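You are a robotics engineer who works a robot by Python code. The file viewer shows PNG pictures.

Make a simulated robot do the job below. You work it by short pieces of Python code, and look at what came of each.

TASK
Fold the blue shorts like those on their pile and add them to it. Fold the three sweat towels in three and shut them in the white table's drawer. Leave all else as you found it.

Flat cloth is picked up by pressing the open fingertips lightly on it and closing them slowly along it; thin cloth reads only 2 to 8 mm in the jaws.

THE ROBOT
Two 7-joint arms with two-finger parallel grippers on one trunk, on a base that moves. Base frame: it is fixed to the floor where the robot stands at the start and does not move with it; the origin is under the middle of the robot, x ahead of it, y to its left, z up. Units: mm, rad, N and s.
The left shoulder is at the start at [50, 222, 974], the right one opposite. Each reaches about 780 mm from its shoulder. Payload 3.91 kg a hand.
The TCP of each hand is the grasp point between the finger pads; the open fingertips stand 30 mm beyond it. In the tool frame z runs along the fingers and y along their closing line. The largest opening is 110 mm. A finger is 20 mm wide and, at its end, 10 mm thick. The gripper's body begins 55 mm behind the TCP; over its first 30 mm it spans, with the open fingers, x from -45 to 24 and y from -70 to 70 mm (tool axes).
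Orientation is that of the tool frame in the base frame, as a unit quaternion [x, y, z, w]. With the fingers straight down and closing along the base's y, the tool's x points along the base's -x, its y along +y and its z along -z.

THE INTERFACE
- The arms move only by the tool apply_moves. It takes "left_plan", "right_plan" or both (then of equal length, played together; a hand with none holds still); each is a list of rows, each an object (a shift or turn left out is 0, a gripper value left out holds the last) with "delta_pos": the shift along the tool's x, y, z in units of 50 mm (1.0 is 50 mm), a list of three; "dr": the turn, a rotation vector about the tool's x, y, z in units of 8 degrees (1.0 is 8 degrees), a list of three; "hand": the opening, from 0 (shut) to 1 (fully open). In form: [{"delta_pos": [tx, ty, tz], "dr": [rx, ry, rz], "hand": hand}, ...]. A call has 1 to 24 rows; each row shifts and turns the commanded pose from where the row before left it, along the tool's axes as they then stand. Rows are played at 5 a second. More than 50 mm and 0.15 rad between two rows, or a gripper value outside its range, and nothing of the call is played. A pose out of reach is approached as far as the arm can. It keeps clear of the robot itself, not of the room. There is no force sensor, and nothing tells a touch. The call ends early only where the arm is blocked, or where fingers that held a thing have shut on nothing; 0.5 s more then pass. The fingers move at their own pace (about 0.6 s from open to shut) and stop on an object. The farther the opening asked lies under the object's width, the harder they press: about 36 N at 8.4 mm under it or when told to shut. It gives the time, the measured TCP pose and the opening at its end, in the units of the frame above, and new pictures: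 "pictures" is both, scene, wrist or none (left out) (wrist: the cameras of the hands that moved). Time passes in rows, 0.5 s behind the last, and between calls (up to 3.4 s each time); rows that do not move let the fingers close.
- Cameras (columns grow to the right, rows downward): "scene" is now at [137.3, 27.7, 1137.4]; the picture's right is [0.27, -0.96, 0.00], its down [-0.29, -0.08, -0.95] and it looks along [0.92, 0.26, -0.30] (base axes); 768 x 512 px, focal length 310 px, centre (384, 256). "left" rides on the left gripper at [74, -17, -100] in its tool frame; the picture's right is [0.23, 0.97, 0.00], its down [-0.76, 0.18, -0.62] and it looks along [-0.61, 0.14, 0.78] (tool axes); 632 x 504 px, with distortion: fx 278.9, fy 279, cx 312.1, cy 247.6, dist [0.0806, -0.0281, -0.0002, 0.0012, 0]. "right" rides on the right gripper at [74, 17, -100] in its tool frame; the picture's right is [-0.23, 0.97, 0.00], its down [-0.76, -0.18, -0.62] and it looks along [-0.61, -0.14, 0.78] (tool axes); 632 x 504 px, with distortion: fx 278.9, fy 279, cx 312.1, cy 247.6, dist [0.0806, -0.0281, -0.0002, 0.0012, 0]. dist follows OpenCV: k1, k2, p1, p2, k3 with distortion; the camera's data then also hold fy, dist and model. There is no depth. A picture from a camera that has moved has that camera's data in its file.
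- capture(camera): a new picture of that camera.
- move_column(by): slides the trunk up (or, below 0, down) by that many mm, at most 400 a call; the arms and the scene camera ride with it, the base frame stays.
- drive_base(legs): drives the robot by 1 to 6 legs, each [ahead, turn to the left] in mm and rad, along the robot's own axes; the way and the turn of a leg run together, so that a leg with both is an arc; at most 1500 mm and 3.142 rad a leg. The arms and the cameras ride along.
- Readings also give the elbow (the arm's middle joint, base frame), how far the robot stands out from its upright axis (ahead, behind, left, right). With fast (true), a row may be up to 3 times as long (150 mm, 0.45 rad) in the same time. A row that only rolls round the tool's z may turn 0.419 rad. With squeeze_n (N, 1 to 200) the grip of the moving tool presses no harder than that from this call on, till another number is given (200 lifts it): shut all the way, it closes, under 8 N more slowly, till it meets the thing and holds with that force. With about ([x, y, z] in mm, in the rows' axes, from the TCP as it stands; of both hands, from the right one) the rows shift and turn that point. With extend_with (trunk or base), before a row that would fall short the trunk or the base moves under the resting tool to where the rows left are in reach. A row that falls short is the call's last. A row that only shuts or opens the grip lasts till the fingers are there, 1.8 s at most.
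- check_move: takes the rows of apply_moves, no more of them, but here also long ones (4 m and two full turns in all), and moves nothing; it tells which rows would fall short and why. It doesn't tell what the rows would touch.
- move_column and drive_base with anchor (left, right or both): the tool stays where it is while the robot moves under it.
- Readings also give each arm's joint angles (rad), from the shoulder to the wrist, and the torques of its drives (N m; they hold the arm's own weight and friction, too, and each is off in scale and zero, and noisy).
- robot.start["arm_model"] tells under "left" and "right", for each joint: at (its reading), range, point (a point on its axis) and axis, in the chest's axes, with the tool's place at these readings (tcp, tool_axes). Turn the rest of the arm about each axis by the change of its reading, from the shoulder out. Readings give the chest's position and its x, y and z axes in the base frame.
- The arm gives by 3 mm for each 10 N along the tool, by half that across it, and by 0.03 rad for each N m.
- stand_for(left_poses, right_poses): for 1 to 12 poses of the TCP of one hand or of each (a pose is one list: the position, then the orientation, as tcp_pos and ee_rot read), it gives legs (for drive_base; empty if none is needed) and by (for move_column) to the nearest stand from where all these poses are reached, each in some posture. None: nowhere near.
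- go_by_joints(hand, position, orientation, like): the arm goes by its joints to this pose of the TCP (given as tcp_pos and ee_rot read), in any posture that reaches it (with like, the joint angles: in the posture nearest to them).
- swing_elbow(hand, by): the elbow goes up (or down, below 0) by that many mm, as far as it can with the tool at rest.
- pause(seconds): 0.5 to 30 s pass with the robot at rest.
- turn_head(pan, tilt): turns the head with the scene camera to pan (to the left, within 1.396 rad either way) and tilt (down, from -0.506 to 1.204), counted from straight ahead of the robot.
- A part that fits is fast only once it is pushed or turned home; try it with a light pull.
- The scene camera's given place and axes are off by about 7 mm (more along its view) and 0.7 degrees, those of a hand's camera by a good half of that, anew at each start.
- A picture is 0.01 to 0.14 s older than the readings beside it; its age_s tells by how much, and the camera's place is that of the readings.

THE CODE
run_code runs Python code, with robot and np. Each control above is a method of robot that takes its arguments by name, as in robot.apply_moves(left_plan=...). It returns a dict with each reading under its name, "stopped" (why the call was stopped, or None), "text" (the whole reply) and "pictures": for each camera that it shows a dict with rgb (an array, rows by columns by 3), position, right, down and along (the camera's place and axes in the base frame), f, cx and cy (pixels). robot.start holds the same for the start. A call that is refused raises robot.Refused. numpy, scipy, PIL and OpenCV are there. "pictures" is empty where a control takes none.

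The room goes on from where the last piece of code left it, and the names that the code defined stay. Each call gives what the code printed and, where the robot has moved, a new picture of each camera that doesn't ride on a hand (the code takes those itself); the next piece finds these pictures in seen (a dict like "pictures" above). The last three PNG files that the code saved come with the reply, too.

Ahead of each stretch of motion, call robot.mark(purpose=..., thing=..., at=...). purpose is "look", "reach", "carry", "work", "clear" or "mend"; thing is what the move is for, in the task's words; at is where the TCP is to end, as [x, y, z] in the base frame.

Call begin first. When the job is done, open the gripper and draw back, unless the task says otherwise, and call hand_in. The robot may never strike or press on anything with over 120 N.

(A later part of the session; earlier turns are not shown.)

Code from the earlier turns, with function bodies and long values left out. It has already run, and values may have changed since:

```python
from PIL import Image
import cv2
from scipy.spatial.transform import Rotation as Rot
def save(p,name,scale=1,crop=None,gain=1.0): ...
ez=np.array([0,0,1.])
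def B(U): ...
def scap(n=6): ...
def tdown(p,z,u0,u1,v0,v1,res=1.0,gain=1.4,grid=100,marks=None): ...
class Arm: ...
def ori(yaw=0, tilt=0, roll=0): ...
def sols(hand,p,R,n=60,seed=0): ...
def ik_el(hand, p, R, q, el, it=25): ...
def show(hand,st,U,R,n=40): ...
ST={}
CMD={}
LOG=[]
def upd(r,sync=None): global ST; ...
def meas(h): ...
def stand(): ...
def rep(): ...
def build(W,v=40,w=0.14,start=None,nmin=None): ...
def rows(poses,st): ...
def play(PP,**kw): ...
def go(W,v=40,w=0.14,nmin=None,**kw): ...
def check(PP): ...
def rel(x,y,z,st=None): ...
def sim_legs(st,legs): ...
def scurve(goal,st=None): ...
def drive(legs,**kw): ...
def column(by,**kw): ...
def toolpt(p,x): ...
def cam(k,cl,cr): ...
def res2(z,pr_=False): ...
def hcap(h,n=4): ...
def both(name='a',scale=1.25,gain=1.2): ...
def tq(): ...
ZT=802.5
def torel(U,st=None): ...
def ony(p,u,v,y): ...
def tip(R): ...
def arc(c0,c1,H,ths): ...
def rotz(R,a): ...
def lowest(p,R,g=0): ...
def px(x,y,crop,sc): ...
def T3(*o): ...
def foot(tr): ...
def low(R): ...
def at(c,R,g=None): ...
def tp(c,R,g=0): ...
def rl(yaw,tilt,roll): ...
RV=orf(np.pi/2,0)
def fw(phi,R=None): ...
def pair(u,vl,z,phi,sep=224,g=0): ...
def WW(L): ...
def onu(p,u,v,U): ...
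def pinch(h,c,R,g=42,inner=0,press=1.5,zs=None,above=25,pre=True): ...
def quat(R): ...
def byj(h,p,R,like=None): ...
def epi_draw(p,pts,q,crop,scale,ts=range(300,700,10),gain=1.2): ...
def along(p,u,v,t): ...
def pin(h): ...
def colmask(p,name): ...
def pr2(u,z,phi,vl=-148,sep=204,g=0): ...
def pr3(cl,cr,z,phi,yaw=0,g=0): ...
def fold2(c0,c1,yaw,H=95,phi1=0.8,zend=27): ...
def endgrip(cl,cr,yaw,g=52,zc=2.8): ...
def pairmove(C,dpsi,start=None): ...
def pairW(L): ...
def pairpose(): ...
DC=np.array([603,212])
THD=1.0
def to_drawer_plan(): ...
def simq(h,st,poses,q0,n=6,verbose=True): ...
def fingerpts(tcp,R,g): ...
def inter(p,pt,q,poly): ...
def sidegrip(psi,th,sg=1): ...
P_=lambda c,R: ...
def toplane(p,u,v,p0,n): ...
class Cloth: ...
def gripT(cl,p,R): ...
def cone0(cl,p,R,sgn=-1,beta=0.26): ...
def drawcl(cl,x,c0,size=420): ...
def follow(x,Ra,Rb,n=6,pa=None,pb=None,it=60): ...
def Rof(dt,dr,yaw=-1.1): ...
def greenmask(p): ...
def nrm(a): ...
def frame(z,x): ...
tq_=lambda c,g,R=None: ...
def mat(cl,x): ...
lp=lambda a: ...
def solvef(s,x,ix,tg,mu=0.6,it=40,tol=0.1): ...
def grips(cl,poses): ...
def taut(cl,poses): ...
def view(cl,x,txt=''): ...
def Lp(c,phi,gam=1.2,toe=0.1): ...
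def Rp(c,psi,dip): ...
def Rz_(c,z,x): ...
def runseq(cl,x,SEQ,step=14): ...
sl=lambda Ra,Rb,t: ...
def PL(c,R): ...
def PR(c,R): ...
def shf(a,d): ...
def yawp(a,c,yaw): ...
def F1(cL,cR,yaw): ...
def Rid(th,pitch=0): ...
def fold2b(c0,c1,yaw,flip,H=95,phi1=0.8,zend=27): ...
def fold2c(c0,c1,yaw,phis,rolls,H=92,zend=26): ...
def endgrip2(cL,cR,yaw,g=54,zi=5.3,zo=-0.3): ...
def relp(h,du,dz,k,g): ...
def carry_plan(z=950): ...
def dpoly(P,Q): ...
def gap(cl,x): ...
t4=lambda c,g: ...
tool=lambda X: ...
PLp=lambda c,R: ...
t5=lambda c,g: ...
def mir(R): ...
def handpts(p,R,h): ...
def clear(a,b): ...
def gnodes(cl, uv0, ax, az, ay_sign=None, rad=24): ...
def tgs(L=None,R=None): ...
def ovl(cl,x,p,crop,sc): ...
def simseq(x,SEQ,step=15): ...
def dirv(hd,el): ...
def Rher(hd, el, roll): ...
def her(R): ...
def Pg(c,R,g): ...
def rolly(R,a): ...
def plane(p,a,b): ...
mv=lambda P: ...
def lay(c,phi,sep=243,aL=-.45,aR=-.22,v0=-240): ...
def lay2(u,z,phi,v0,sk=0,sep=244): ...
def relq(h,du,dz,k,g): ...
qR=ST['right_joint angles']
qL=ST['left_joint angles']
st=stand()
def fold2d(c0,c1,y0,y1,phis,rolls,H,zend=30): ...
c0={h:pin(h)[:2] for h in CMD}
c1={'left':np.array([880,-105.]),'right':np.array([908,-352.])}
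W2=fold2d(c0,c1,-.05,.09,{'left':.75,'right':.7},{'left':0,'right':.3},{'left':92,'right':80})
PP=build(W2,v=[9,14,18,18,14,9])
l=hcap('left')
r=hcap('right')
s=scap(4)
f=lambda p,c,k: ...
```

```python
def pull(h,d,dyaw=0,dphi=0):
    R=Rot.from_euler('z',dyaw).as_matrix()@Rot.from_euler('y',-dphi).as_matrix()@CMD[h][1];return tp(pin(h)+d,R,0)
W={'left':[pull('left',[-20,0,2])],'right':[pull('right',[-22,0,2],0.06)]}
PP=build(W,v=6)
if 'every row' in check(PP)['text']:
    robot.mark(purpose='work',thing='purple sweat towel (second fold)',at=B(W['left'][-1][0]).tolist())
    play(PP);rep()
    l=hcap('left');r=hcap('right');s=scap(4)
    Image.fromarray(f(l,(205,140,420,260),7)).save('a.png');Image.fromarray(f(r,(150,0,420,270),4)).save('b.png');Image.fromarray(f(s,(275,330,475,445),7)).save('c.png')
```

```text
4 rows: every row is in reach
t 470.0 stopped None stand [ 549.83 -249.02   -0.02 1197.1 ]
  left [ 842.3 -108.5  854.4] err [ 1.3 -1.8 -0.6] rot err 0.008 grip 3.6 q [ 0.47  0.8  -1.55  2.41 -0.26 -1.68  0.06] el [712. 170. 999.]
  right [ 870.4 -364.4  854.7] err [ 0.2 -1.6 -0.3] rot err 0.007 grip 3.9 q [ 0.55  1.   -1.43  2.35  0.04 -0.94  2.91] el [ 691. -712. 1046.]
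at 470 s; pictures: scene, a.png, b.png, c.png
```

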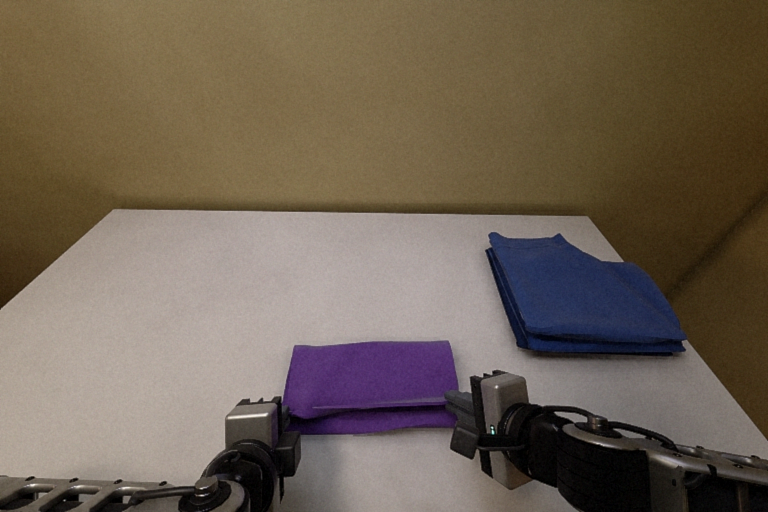

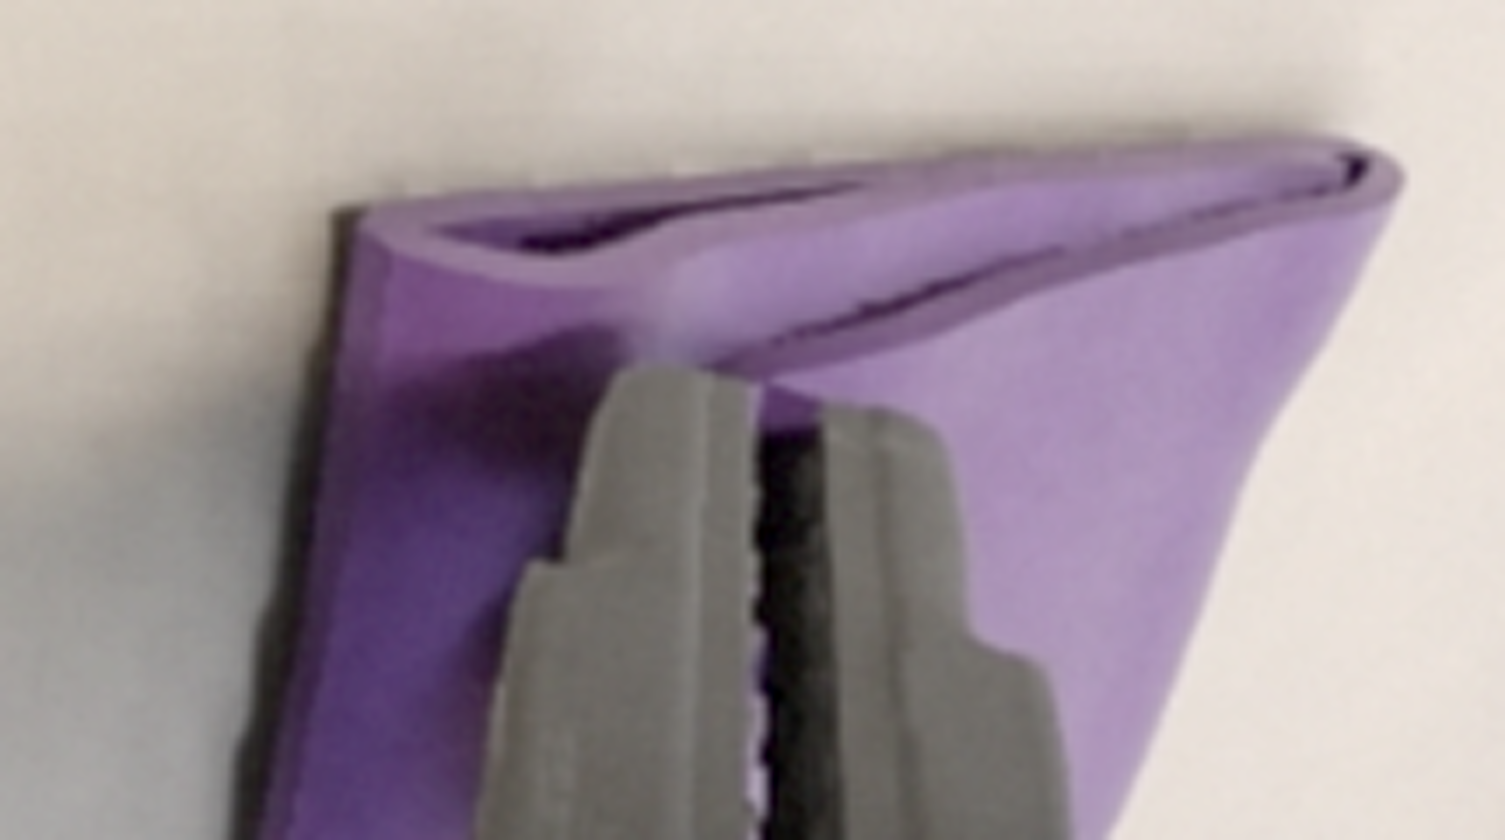

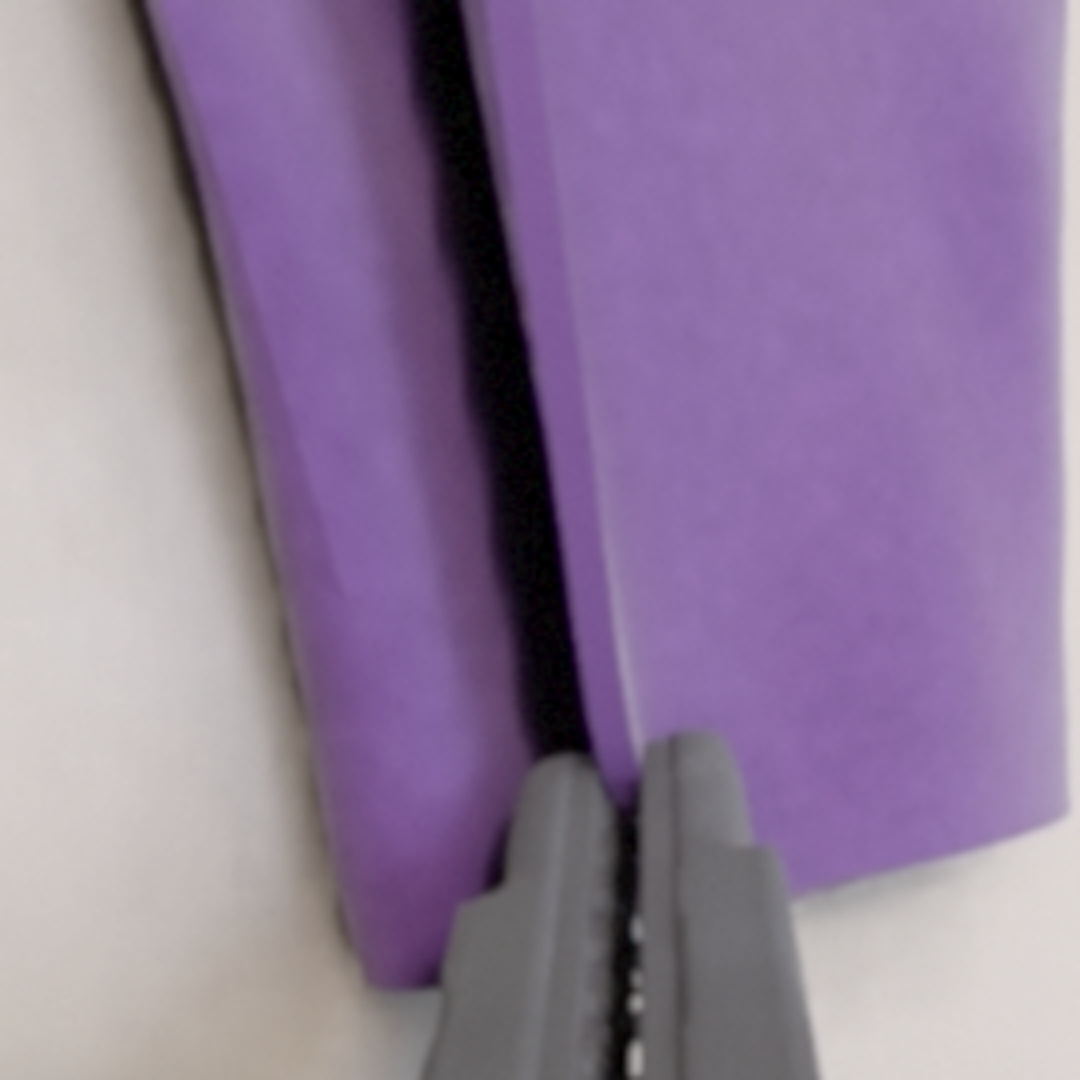

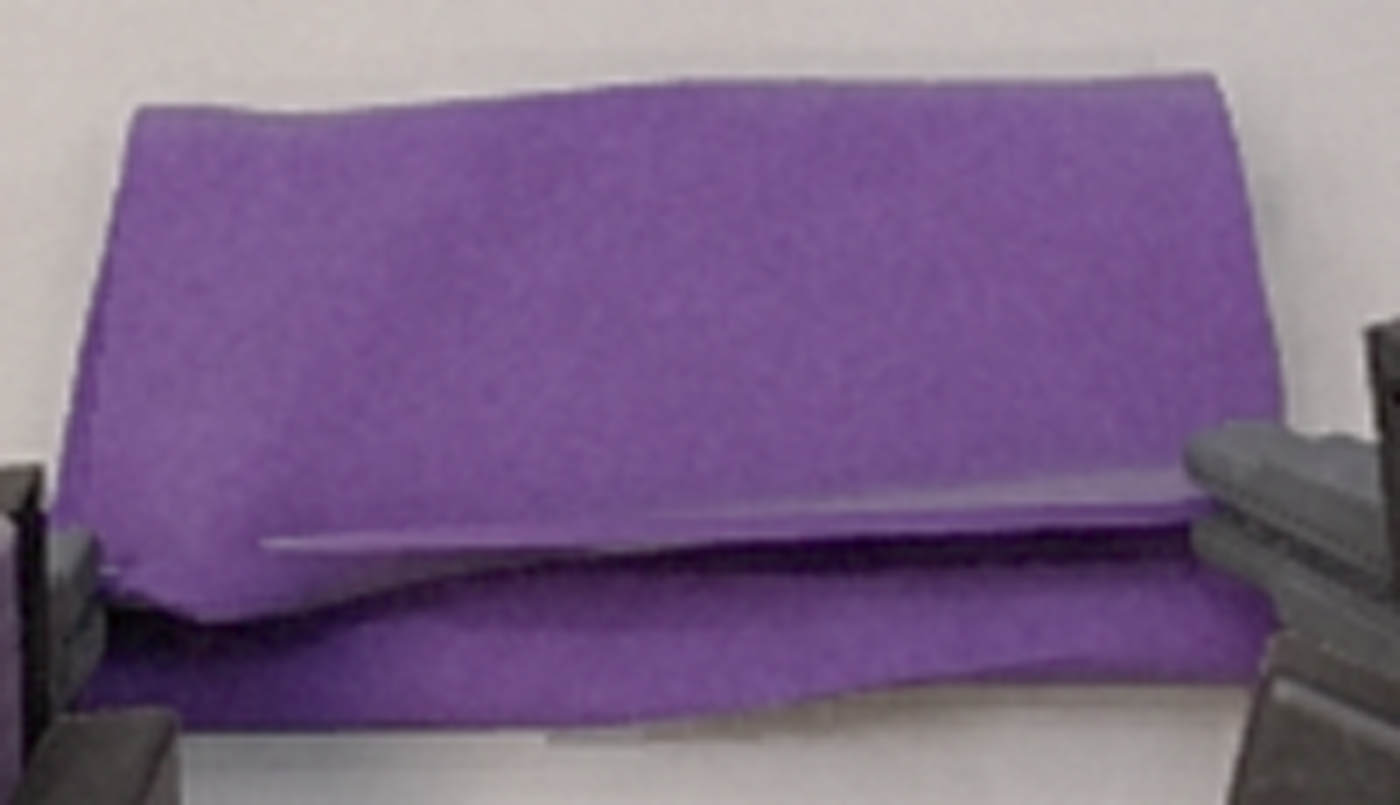

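```python
qR=ST['right_joint angles'];qL=ST['left_joint angles'];st=stand()
def endgrip3(cL,cR,yaw,g=66,zi=10.0,zo=-0.3,up=34):
    Z=Rot.from_euler('z',yaw).as_matrix();b=Z@[0,1,0];W={}
    for h,c,sg in(('left',cL,1),('right',cR,-1)):
        Pi=np.array([c[0],c[1],ZT+zi])-sg*b*(g-6)
        def f(d,gg,up=0):
            ro=np.arcsin((zi-zo)/(d+4))
            R=Z@Rot.from_euler('x',-ro*sg).as_matrix()@ori(0,0);out=sg*b*np.cos(ro)-ez*np.sin(ro)
            return (Pi+out*d/2+ez*up-R@[0,0,30.],R,gg)
        W[h]=[f(g,g,up),f(g,g),f(46,46),f(30,30),f(24,0),f(24,0,0.7)]
    return W
EG=endgrip3((914,-96),(924,-372),0.04)
RFv=Rot.from_euler('z',0.08).as_matrix()@RV
def relr(h,du,dz,k,g): return tp(pin(h)+[du,0,dz],sl(CMD[h][1],RFv,k),g)
W={h:[relr(h,-3,3,.03,15),relr(h,-28,6,.25,20)] for h in CMD}
for h in W:
    R=sl(relr(h,0,0,.6,0)[1],EG[h][0][1],.3);W[h]+=[tp(pin(h)+[-25,0,36],R,36),EG[h][0]]
PP=build(W,v=[8,10,16,16],nmin=[2,2,1,1]);check(PP)
print([[lowest(*p)[0] for p in PP[h]] for h in PP]);print([clear(a,b) for a,b in zip(PP['left'],PP['right'])][::2])
ql=simq('left',st,[p[:2] for p in W['left']+EG['left'][-1:]],qL);qr=simq('right',st,[p[:2] for p in W['right']+EG['right'][-1:]],qR)
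# in the drawer
st2=np.array([550,-249,THD,1197.])
def pairat(C,yw,ro,half,stv=None):
    Z=Rot.from_euler('z',yw).as_matrix();o={}
    for h,sg in(('left',1),('right',-1)):
        R=Z@Rot.from_euler('x',-ro*sg).as_matrix()@ori(0,0);o[h]=(np.array(C,float)+sg*half*Z[:,1]-30*R[:,2],R,0)
    return o
dth=st[2]-THD;Ct=st[:2]+Rot.from_euler('z',dth).as_matrix()[:2,:2]@(DC-st[:2])
A=pairat([*Ct,920],dth,.15,92);Bd=pairat([602,212,712],0,.15,92)
for h,q in(('left',ql),('right',qr)):
    q2=simq(h,st,[A[h][:2]],q[-1],n=12);simq(h,st2,[Bd[h][:2]],q2[-1],n=12)
```

```text
17 rows: every row is in reach
[[np.float64(825.1), np.float64(824.4), np.float64(825.2), np.float64(826.9), np.float64(830.5), np.float64(839.0), np.float64(849.8), np.float64(859.1), np.float64(863.1), np.float64(863.7), np.float64(864.2), np.float64(864.3), np.float64(863.7), np.float64(859.1), np.float64(853.0), np.float64(845.2), np.float64(835.3)], [np.float64(823.4), np.float64(822.8), np.float64(823.8), np.float64(825.6), np.float64(829.5), np.float64(838.1), np.float64(848.7), np.float64(857.5), np.float64(860.8), np.float64(860.5), np.float64(860.0), np.float64(859.0), np.float64(857.1), np.float64(854.1), np.float64(849.6), np.float64(843.5), np.float64(835.3)]]
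[np.float64(120.0), np.float64(115.0), np.float64(104.0), np.float64(92.0), np.float64(94.0), np.float64(93.0), np.float64(105.0), np.float64(105.0), np.float64(108.0)]
  left [ 838. -107.  858.] q [ 0.48  0.8  -1.54  2.43 -0.22 -1.69  0.05] err 0.000 el [ 153.  423. -196.] wd 242
  left [ 817. -106.  864.] q [ 0.45  0.79 -1.44  2.46 -0.02 -1.73 -0.01] err 0.030 el [ 150.  419. -200.] wd 233
  left [ 830. -106.  898.] q [ 0.41  0.68 -0.92  2.45  0.61 -1.96  0.21] err 0.034 el [ 156.  398. -216.] wd 236
  left [ 915. -119.  871.] q [ 0.35  0.43 -0.55  2.02  0.72 -1.93  0.85] err 0.000 el [ 159.  336. -253.] wd 345
  left [ 916. -134.  837.] q [ 0.21  0.43 -0.46  1.95  0.81 -1.67  0.72] err 0.000 el [ 124.  338. -265.] wd 361
  right [ 868. -362.  858.] q [ 0.57  0.98 -1.43  2.36  0.1  -0.99  2.89] err 0.000 el [ 151. -458. -152.] wd 261
  right [ 845. -360.  864.] q [ 0.63  0.92 -1.43  2.42  0.28 -1.22  2.88] err 0.001 el [ 167. -447. -157.] wd 245
  right [ 856. -357.  898.] q [ 0.94  0.81 -1.41  2.34  0.89 -1.42  2.44] err 0.000 el [ 229. -425. -126.] wd 266
  right [ 923. -349.  871.] q [ 1.14  0.66 -1.54  1.92  1.23 -1.34  1.21] err 0.000 el [ 275. -389. -102.] wd 369
  right [ 922. -334.  837.] q [ 1.01  0.71 -1.5   1.86  1.26 -1.07  1.05] err 0.000 el [ 252. -401. -126.] wd 383
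  left [1052.   -2.  950.] q [ 0.94  0.59 -0.7   1.37  1.08 -1.96 -0.5 ] err 0.000 el [ 265.  378. -137.] wd 478
  left [602. 308. 742.] q [ 0.75  0.43 -0.82  0.91  0.92 -1.46 -0.75] err 0.000 el [ 249.  334. -192.] wd 544
  right [ 888. -103.  950.] q [ 1.15 -0.19 -1.4   1.54  1.01 -1.72  2.62] err 0.000 el [ 315. -146. -115.] wd 448
  right [602. 116. 742.] q [ 0.85 -0.23 -1.68  1.11  0.78 -1.25  2.49] err 0.000 el [ 263. -136. -190.] wd 519
at 470 s; pictures: scene
```

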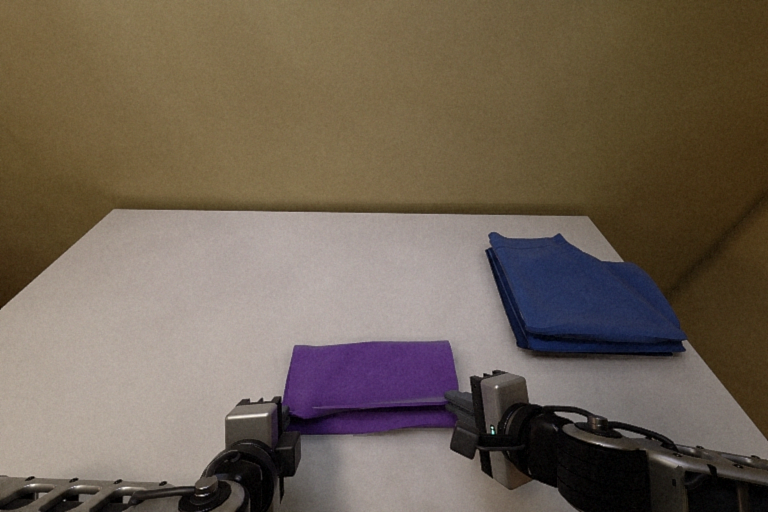

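```python
W={h:[relr(h,-3,3,.03,15),relr(h,-27,6,.3,20)] for h in CMD}
for h in W:
    R=sl(relr(h,0,0,.65,0)[1],EG[h][0][1],.3);W[h]+=[tp(pin(h)+[-22,0,36],R,36),EG[h][0]]
PP=build(W,v=[8,10,16,16],nmin=[3,2,1,1])
if 'every row' in check(PP)['text']:
    robot.mark(purpose='reach',thing='purple sweat towel (ends of the folded towel)',at=B(EG['left'][0][0]).tolist())
    play(PP);rep()
    s=scap(3);l,r=both('h')
    Image.fromarray(tdown(s,ZT+14,760,1110,-430,-30,0.45,1.5,50)).save('t.png')
    Image.fromarray(np.hstack([tdown(p,ZT+12,820,1020,c-90,c+90,0.25,1.2,20) for p,c in((l,-125),(r,-345))])).save('u.png')
```

```text
18 rows: every row is in reach
t 474.1 stopped None stand [ 549.83 -249.02   -0.02 1197.8 ]
  left [ 916.1 -120.7  870. ] err [ 1.2 -1.8 -1.3] rot err 0.007 grip 66.6 q [ 0.54  0.63 -0.83  2.02  0.93 -1.72  1.05] el [749. 133. 991.]
  right [ 923.1 -350.6  870.4] err [ 0.1 -1.5 -0.9] rot err 0.008 grip 65.7 q [ 1.    0.66 -1.38  1.93  1.15 -1.44  1.17] el [ 807. -642. 1067.]
at 474 s; pictures: scene, h.png, t.png, u.png
```

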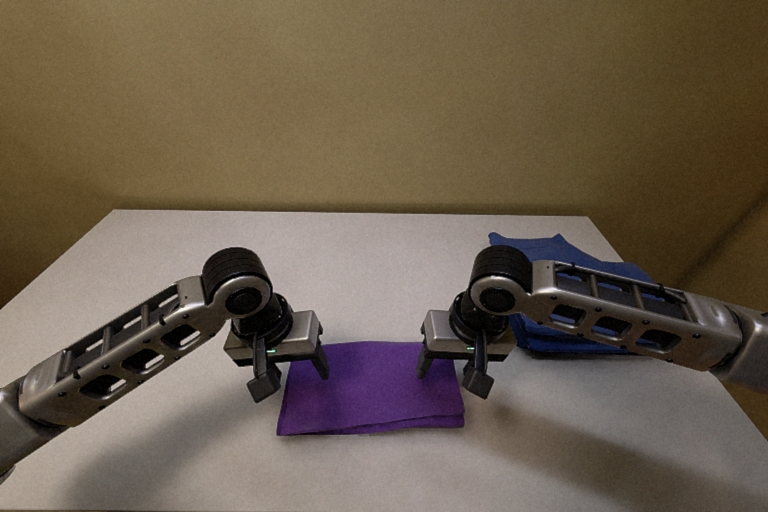

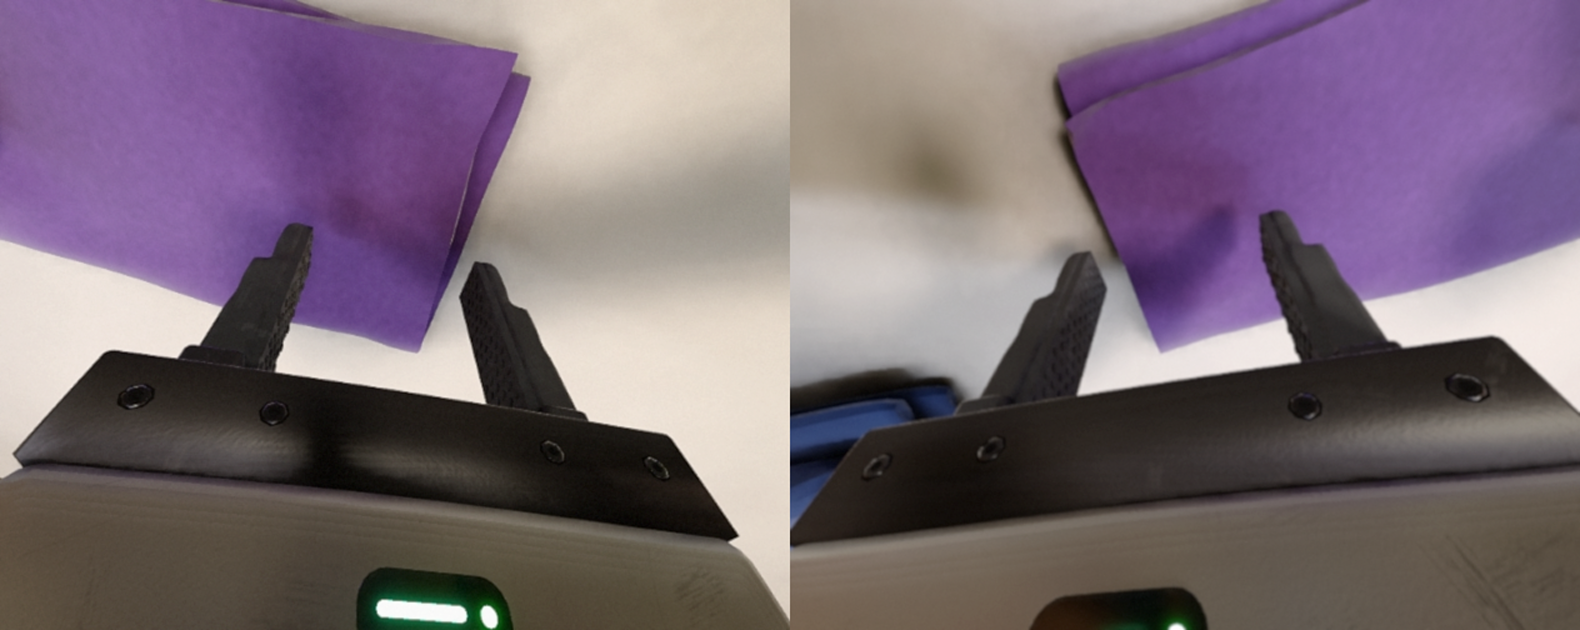

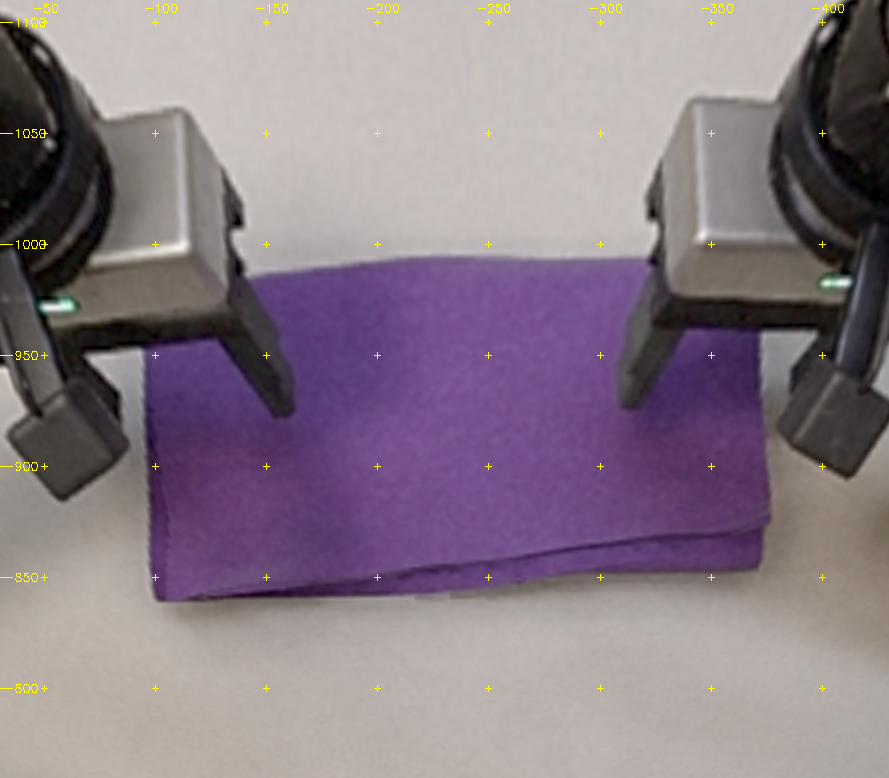

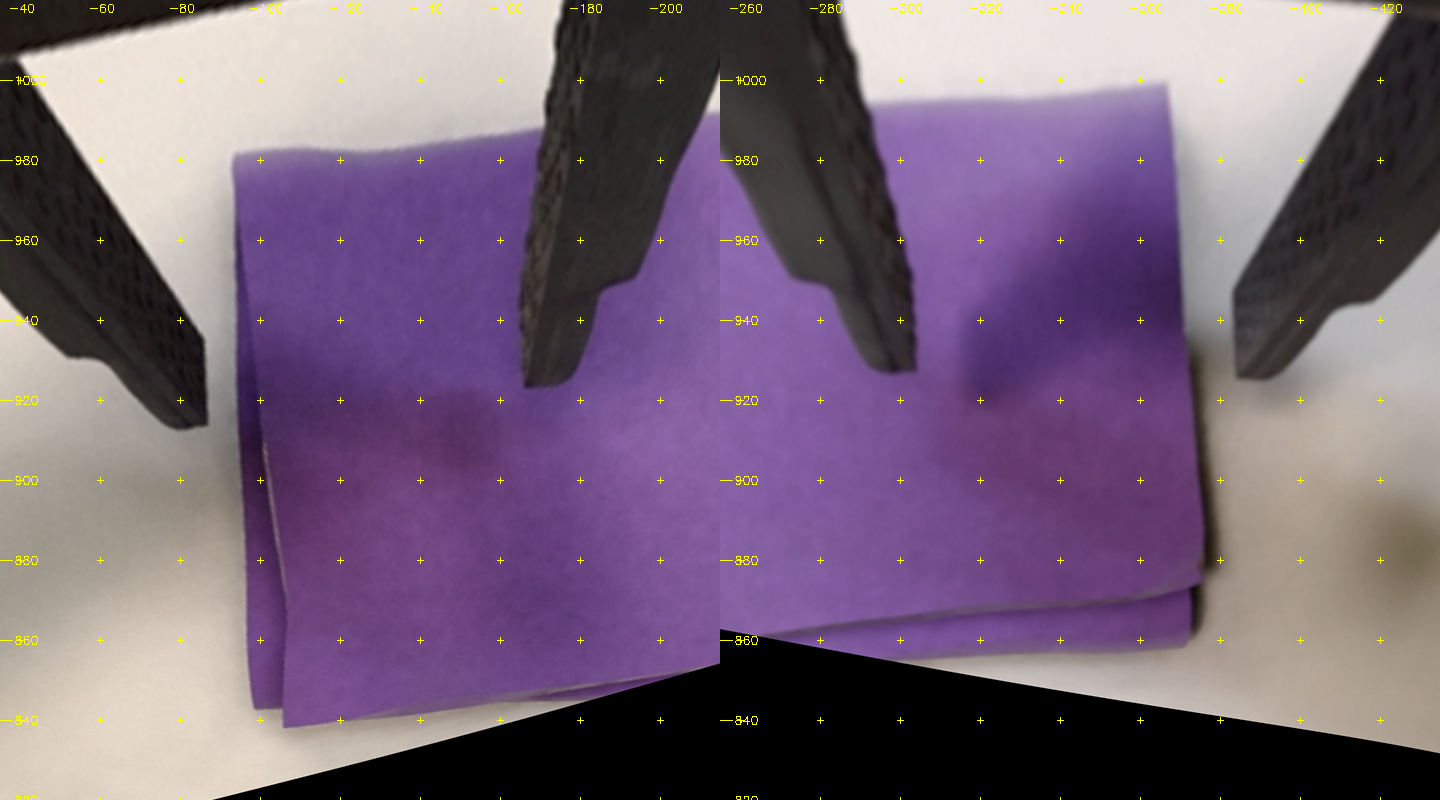

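```python
EG=endgrip3((911,-93),(928.5,-371),0.06,zi=10.3,zo=0.0)
PP=build({h:EG[h][1:] for h in EG},v=[11,8,8,8,8],nmin=[3,4,4,1,2])
if 'every row' in check(PP)['text']:
    robot.mark(purpose='reach',thing='purple sweat towel (ends of the folded towel)',at=B(EG['left'][-1][0]).tolist())
    play(PP);rep()
    s=scap(3);l,r=both('h')
    Image.fromarray(np.hstack([f(l,(230,110,410,260),4.3),f(r,(215,110,395,260),4.3)])).save('a.png')
    Image.fromarray(f(s,(255,320,495,445),6)).save('c.png')
```

```text
15 rows: every row is in reach
t 477.6 stopped None stand [ 549.83 -249.02   -0.02 1197.8 ]
  left [ 914.8 -132.4  837.9] err [ 1.5 -1.7  0.9] rot err 0.004 grip 11.4 q [ 0.39  0.68 -0.76  1.97  0.99 -1.43  0.93] el [714. 147. 980.]
  right [ 927.1 -335.   838.7] err [ 0.8 -1.7  1.7] rot err 0.009 grip 11.1 q [ 0.87  0.7  -1.32  1.85  1.21 -1.18  0.97] el [ 784. -651. 1046.]
at 478 s; pictures: scene, h.png, a.png, c.png
```

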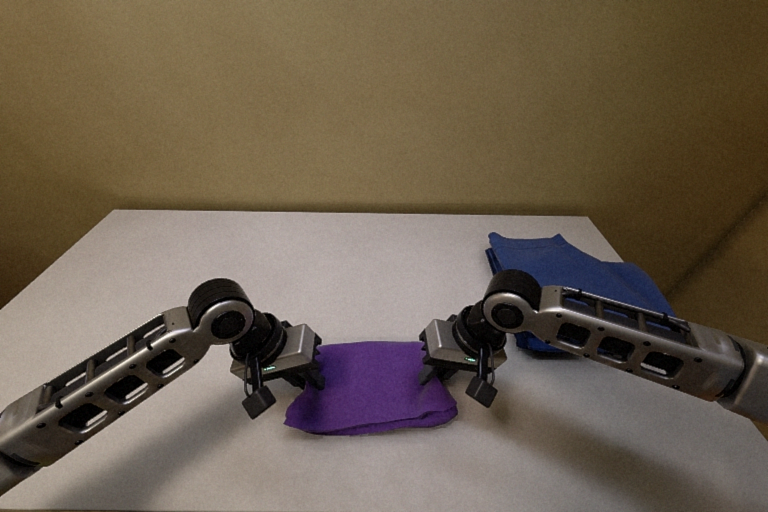

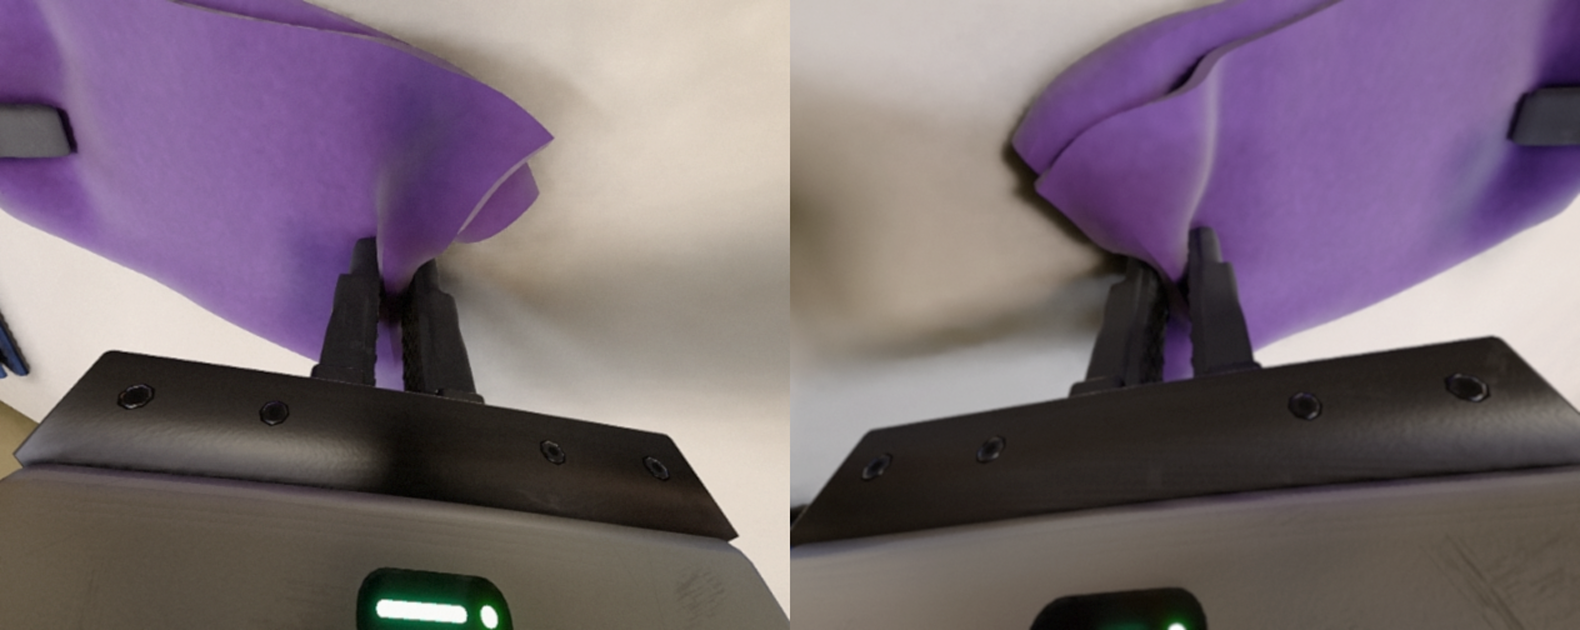

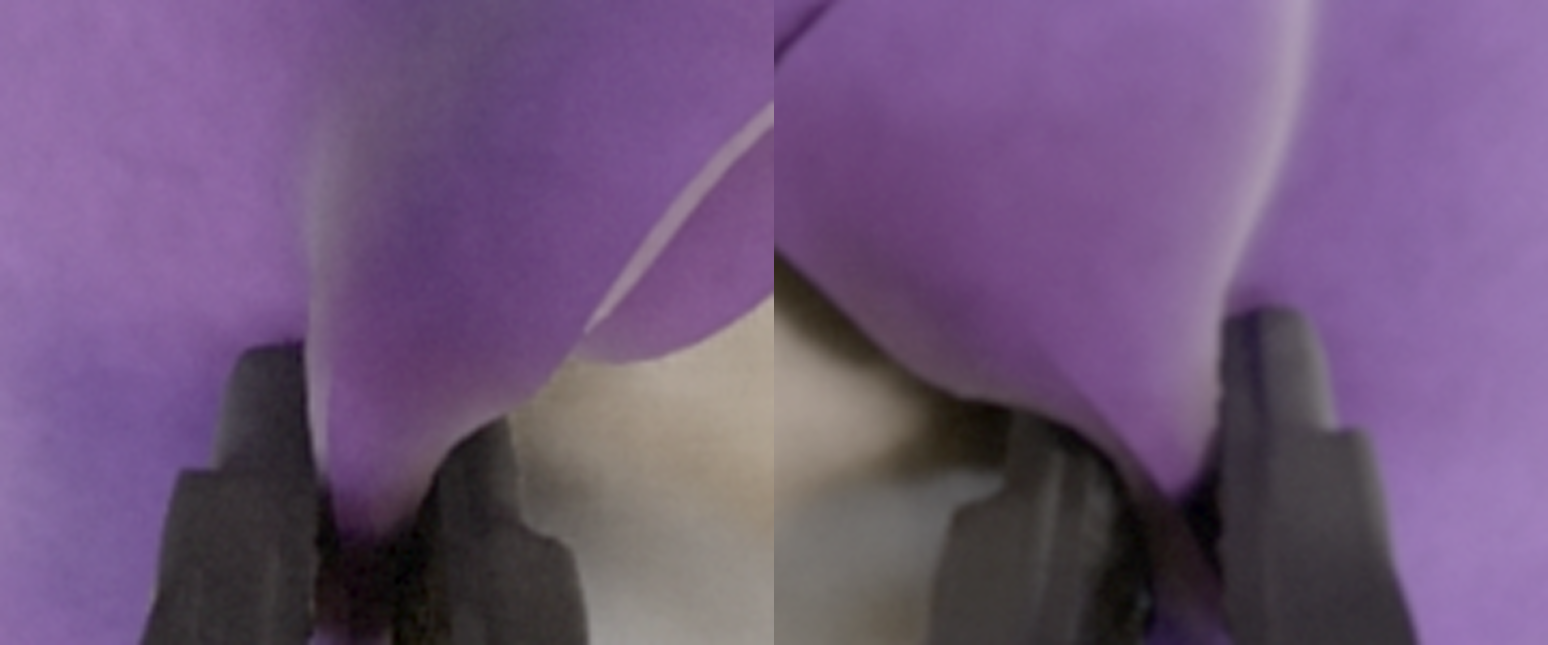

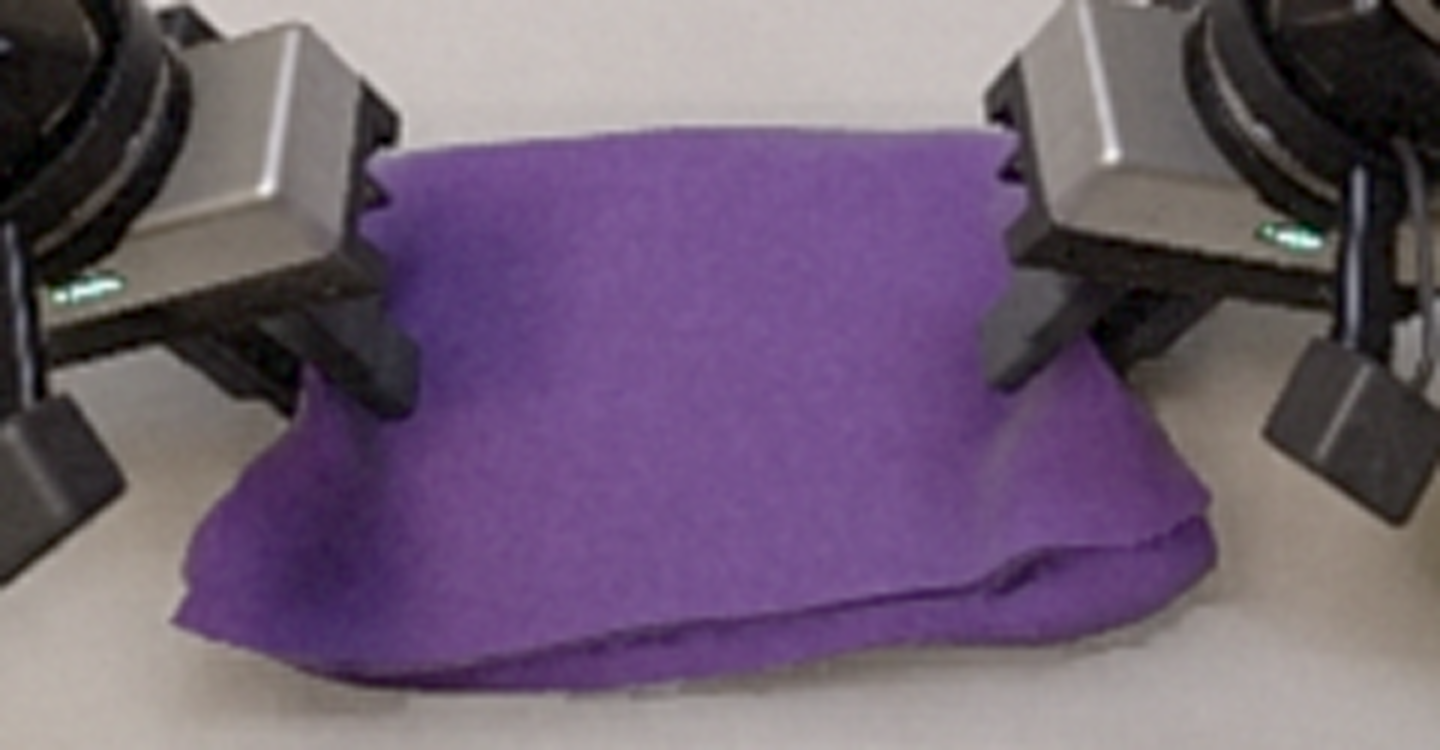

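```python
print(LOG[-1][:900])
import re
out=[]
for t in LOG:
    g=re.findall(r'grip_width[^0-9\-]*([\-0-9\.]+)',t);tt=re.search(r'\bt[=: ]+([0-9\.]+)',t)
    out.append((tt.group(1) if tt else None,g))
print([o for o in out if o[0] and float(o[0])>130])
```

```text
t: 477.6
left_tcp_pos: [895.2, -230.2, 837.9]
left_ee_rot: [0.024, 0.982, -0.189, -0.004]
left_grip_width: 11.4
left_joint angles: [0.386, 0.675, -0.757, 1.972, 0.99, -1.433, 0.925]
left_joint torques: [6.39, 3.18, 3.21, 3.89, 0.12, 0.14, -0.01]
left_elbow: [726.0, 69.0, 980.0]
right_tcp_pos: [885.6, -432.9, 838.7]
right_ee_rot: [0.02, 0.982, 0.188, 0.007]
right_grip_width: 11.1
right_joint angles: [0.867, 0.698, -1.323, 1.852, 1.21, -1.178, 0.974]
right_joint torques: [8.41, 2.7, 3.65, 1.1, 0.09, 0.27, 0.0]
right_elbow: [709.0, -732.0, 1046.0]
left joints allow a turn about the tool's z of: [4.189, -2.618]
right joints allow a turn about the tool's z of: [2.094, -4.014]
trunk travel left (down, up): [-440.0, 43.0]
robot x, y, heading: [519.8, -306.8, -0.126]
stands out: [430.0, 290.0, 470.0, 460.0]
chest position: [523.0, -306.7, 1197.8]
chest axes: [[0.9922, -0.1245, 0.0005], [0.1245, 
[('133.5', ['36.3', '44.4']), ('135.1', ['11.7', '44.4']), ('139.5', ['11.7', '44.4']), ('140.1', ['11.7', '44.4']), ('141.1', ['11.7', '44.4']), ('142.1', ['11.7', '44.4']), ('144.2', ['44.7', '44.4']), ('147.4', ['44.7', '6.3']), ('150.8', ['44.7', '5.1']), ('152.6', ['44.7', '5.1']), ('155.7', ['44.7', '4.8']), ('165.8', ['44.7', '4.8']), ('167.7', ['47.7', '4.8']), ('169.4', ['2.7', '4.8']), ('173.6', ['2.7', '4.8']), ('182.0', ['2.7', '4.8']), ('186.1', ['2.7', '4.8']), ('190.4', ['2.7', '4.8']), ('194.6', ['38.7', '38.7']), ('198.1', ['3.9', '4.2']), ('202.0', ['3.0', '3.9']), ('206.1', ['52.2', '51.9']), ('209.6', ['12.6',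 '12.6']), ('212.7', ['11.7', '7.5']), ('214.3', ['11.7', '7.5']), ('217.4', ['12.3', '8.4']), ('219.5', ['12.3', '8.4']), ('221.9', ['12.3', '8.4']), ('224.9', ['42.3', '42.3']), ('227.9', ['42.3', '42.3']), ('231.7', ['42.3', '42.3']), ('233.4', ['48.3', '42.3']), ('235.0', ['48.3', '42.3']), ('236.9', ['3.6', '42.3']), ('241.7', ['3.6', '42.3']), ('245.0', ['3.6', '42.3']), ('248.2', ['3.6', '42.3']), ('260.4', ['3.6', '42.3']), ('265.3', ['3.6', '42.3']), ('275.7', ['3.6', '33.3']), ('278.8', ['3.6', '0.0']), ('281.5', ['3.6', '39.9']), ('286.4', ['3.6', '3.0']), ('289.0', ['3.6', '3.0']), ('293.8', ['3.6', '3.0']), ('302.3', ['3.6', '39.0']), ('308.0', ['3.6', '33.0']), ('310.8', ['3.6', '3.6']), ('315.3', ['3.6', '3.6']), ('324.3', ['3.6', '3.6']), ('328.8', ['3.6', '3.6']), ('331.7', ['3.6', '3.6']), ('335.0', ['31.2', '32.7']), ('338.3', ['31.2', '32.7']), ('341.3', ['4.2', '4.5']), ('345.3', ['3.3', '3.9']), ('350.0', ['52.5', '54.0']), ('352.7', ['13.2', '12.9']), ('356.5', ['12.0', '10.8']), ('359.5', ['12.0', '10.8']), ('361.4', ['11.7', '10.8']), ('363.7', ['11.7', '10.8']), ('366.6', ['42.9', '43.2']), ('369.7', ['42.9', '43.2']), ('374.2', ['42.9', '43.2']), ('377.6', ['21.3', '43.2']), ('380.4', ['2.7', '43.2']), ('384.0', ['2.7', '43.2']), ('387.5', ['2.7', '43.2']), ('397.8', ['2.7', '34.2']), ('399.1', ['2.7', '31.2']), ('400.4', ['2.7', '2.7']), ('405.4', ['2.7', '2.7']), ('415.4', ['38.4', '2.7']), ('422.1', ['38.4', '2.7']), ('425.5', ['26.4', '2.7']), ('431.1', ['23.4', '2.7']), ('435.3', ['3.0', '2.7']), ('440.7', ['2.7', '2.7']), ('448.8', ['2.7', '2.7']), ('452.0', ['2.7', '2.7']), ('456.5', ['2.7', '2.7']), ('459.6', ['31.8', '31.8']), ('462.7', ['4.5', '3.9']), ('465.7', ['3.9', '3.9']), ('468.8', ['3.6', '3.9']), ('470.0', ['3.6', '3.9']), ('474.1',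 ['66.6', '65.7']), ('477.6', ['11.4', '11.1'])]
at 478 s; pictures: none, as the robot has not moved
```

```python
def carry3(z=950):
    C,psi=pairpose();st=stand();dth=st[2]-THD
    Ct=st[:2]+Rot.from_euler('z',dth).as_matrix()[:2,:2]@(DC-st[:2])
    tips={h:CMD[h][0]+30*CMD[h][1][:,2] for h in CMD};Cm=(tips['left']+tips['right'])/2;half=np.linalg.norm(tips['left']-tips['right'])/2
    L=[pairat(c,yw,ro,half) for c,yw,ro in(([*Cm[:2],Cm[2]+48],psi,0.33),([*(Cm[:2]*0.6+Ct*0.4),z-45],psi+(dth-psi)*0.4,0.25),([*Ct,z-30],dth,0.17))]
    return {h:[a[h] for a in L] for h in CMD},half
CP,half=carry3();print(half,[clear(a,b) for a,b in zip(CP['left'],CP['right'])]);check(build(CP,v=16,w=.09))
robot.mark(purpose='carry',thing='purple sweat towel (to the drawer)',at=B([602,305,742]).tolist())
go({h:CP[h][:1] for h in CP},v=8);rep()
s=scap(3);l,r=both('h');Image.fromarray(f(s,(255,300,495,445),6)).save('c.png')
```

```text
90.43402925246923 [np.float64(104.0), np.float64(87.0), np.float64(72.0)]
19 rows: every row is in reach
t 479.4 stopped None stand [ 549.83 -249.02   -0.02 1197.8 ]
  left [ 914.4 -134.4  884.8] err [ 1.  -2.3 -0.7] rot err 0.006 grip 11.1 q [ 0.48  0.67 -0.74  2.06  1.03 -1.59  1.03] el [735. 144. 990.]
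  right [ 926.2 -333.3  884.8] err [ 0.  -1.3 -0.7] rot err 0.006 grip 10.8 q [ 0.95  0.69 -1.29  1.94  1.24 -1.32  1.07] el [ 797. -651. 1063.]
at 479 s; pictures: scene, h.png, c.png
```

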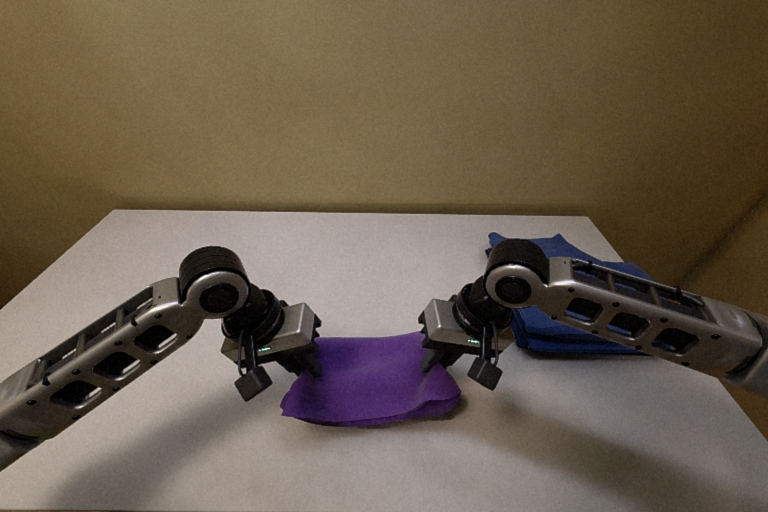

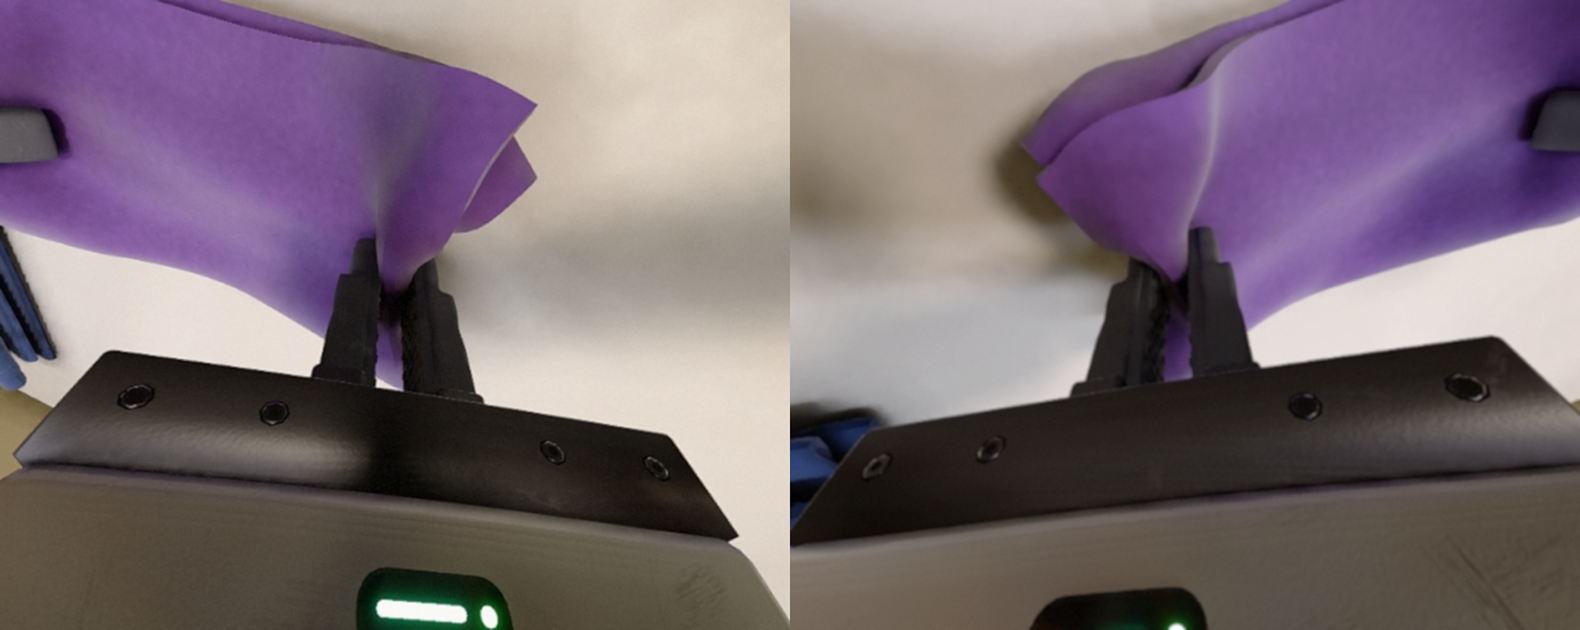

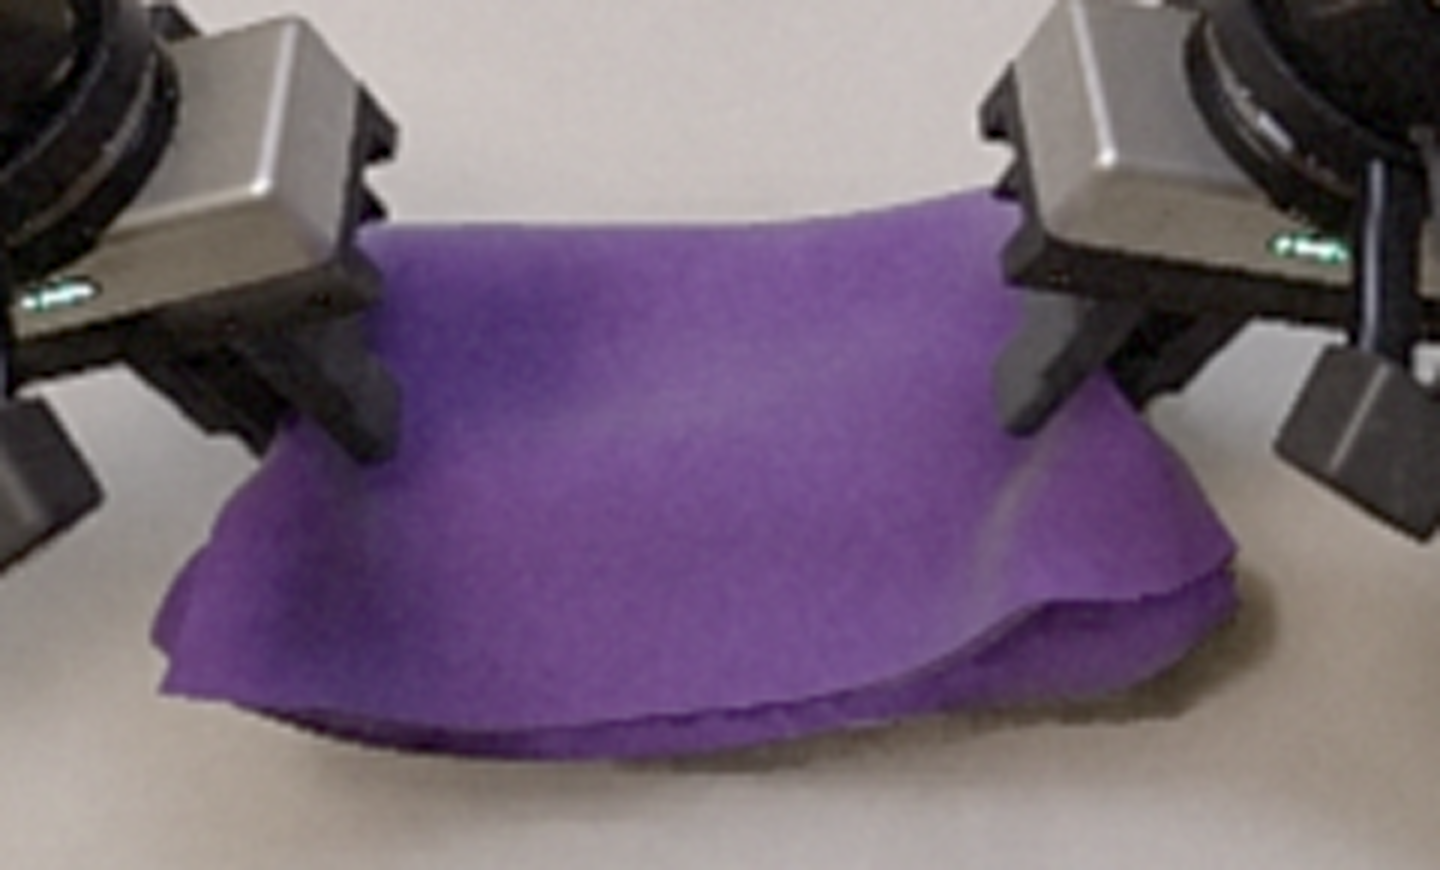

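```python
PP=build({h:CP[h][1:] for h in CP},v=16,w=.085)
if 'every row' in check(PP)['text'] and play(PP):
    rep();s0=scap(1)
    drive([[0,float(THD-stand()[2])]])
    s=scap(3);l,r=both('h');save(s0,'s0',1.5,gain=1.3);save(s,'s',2,gain=1.3)
```

```text
16 rows: every row is in reach
t 483.2 stopped None stand [ 549.83 -249.02   -0.02 1197.7 ]
  left [1052.5   -4.3  948.6] err [ 1.1 -2.3 -1. ] rot err 0.003 grip 10.5 q [ 1.09  0.69 -0.98  1.37  1.31 -1.82 -0.44] el [ 828.  146. 1096.]
  right [ 887.9 -103.3  948.9] err [-0.9 -0.9 -0.7] rot err 0.007 grip 10.2 q [ 1.07 -0.19 -1.34  1.58  0.9  -1.78  2.59] el [ 855. -399. 1062.]
t 486.4 stopped None stand [ 552.34 -249.95    1.01 1197.7 ]
  left [602.9 304.7 947.9] err [0. 0. 0.] rot err 0.000 grip 10.2 q [ 1.08  0.69 -0.98  1.37  1.31 -1.81 -0.45] el [ 358.  190. 1095.]
  right [602.9 112.5 948.5] err [0. 0. 0.] rot err 0.000 grip 9.9 q [ 1.06 -0.19 -1.34  1.57  0.9  -1.78  2.6 ] el [ 838.  -68. 1062.]
at 486 s; pictures: scene, h.png, s0.png, s.png
```

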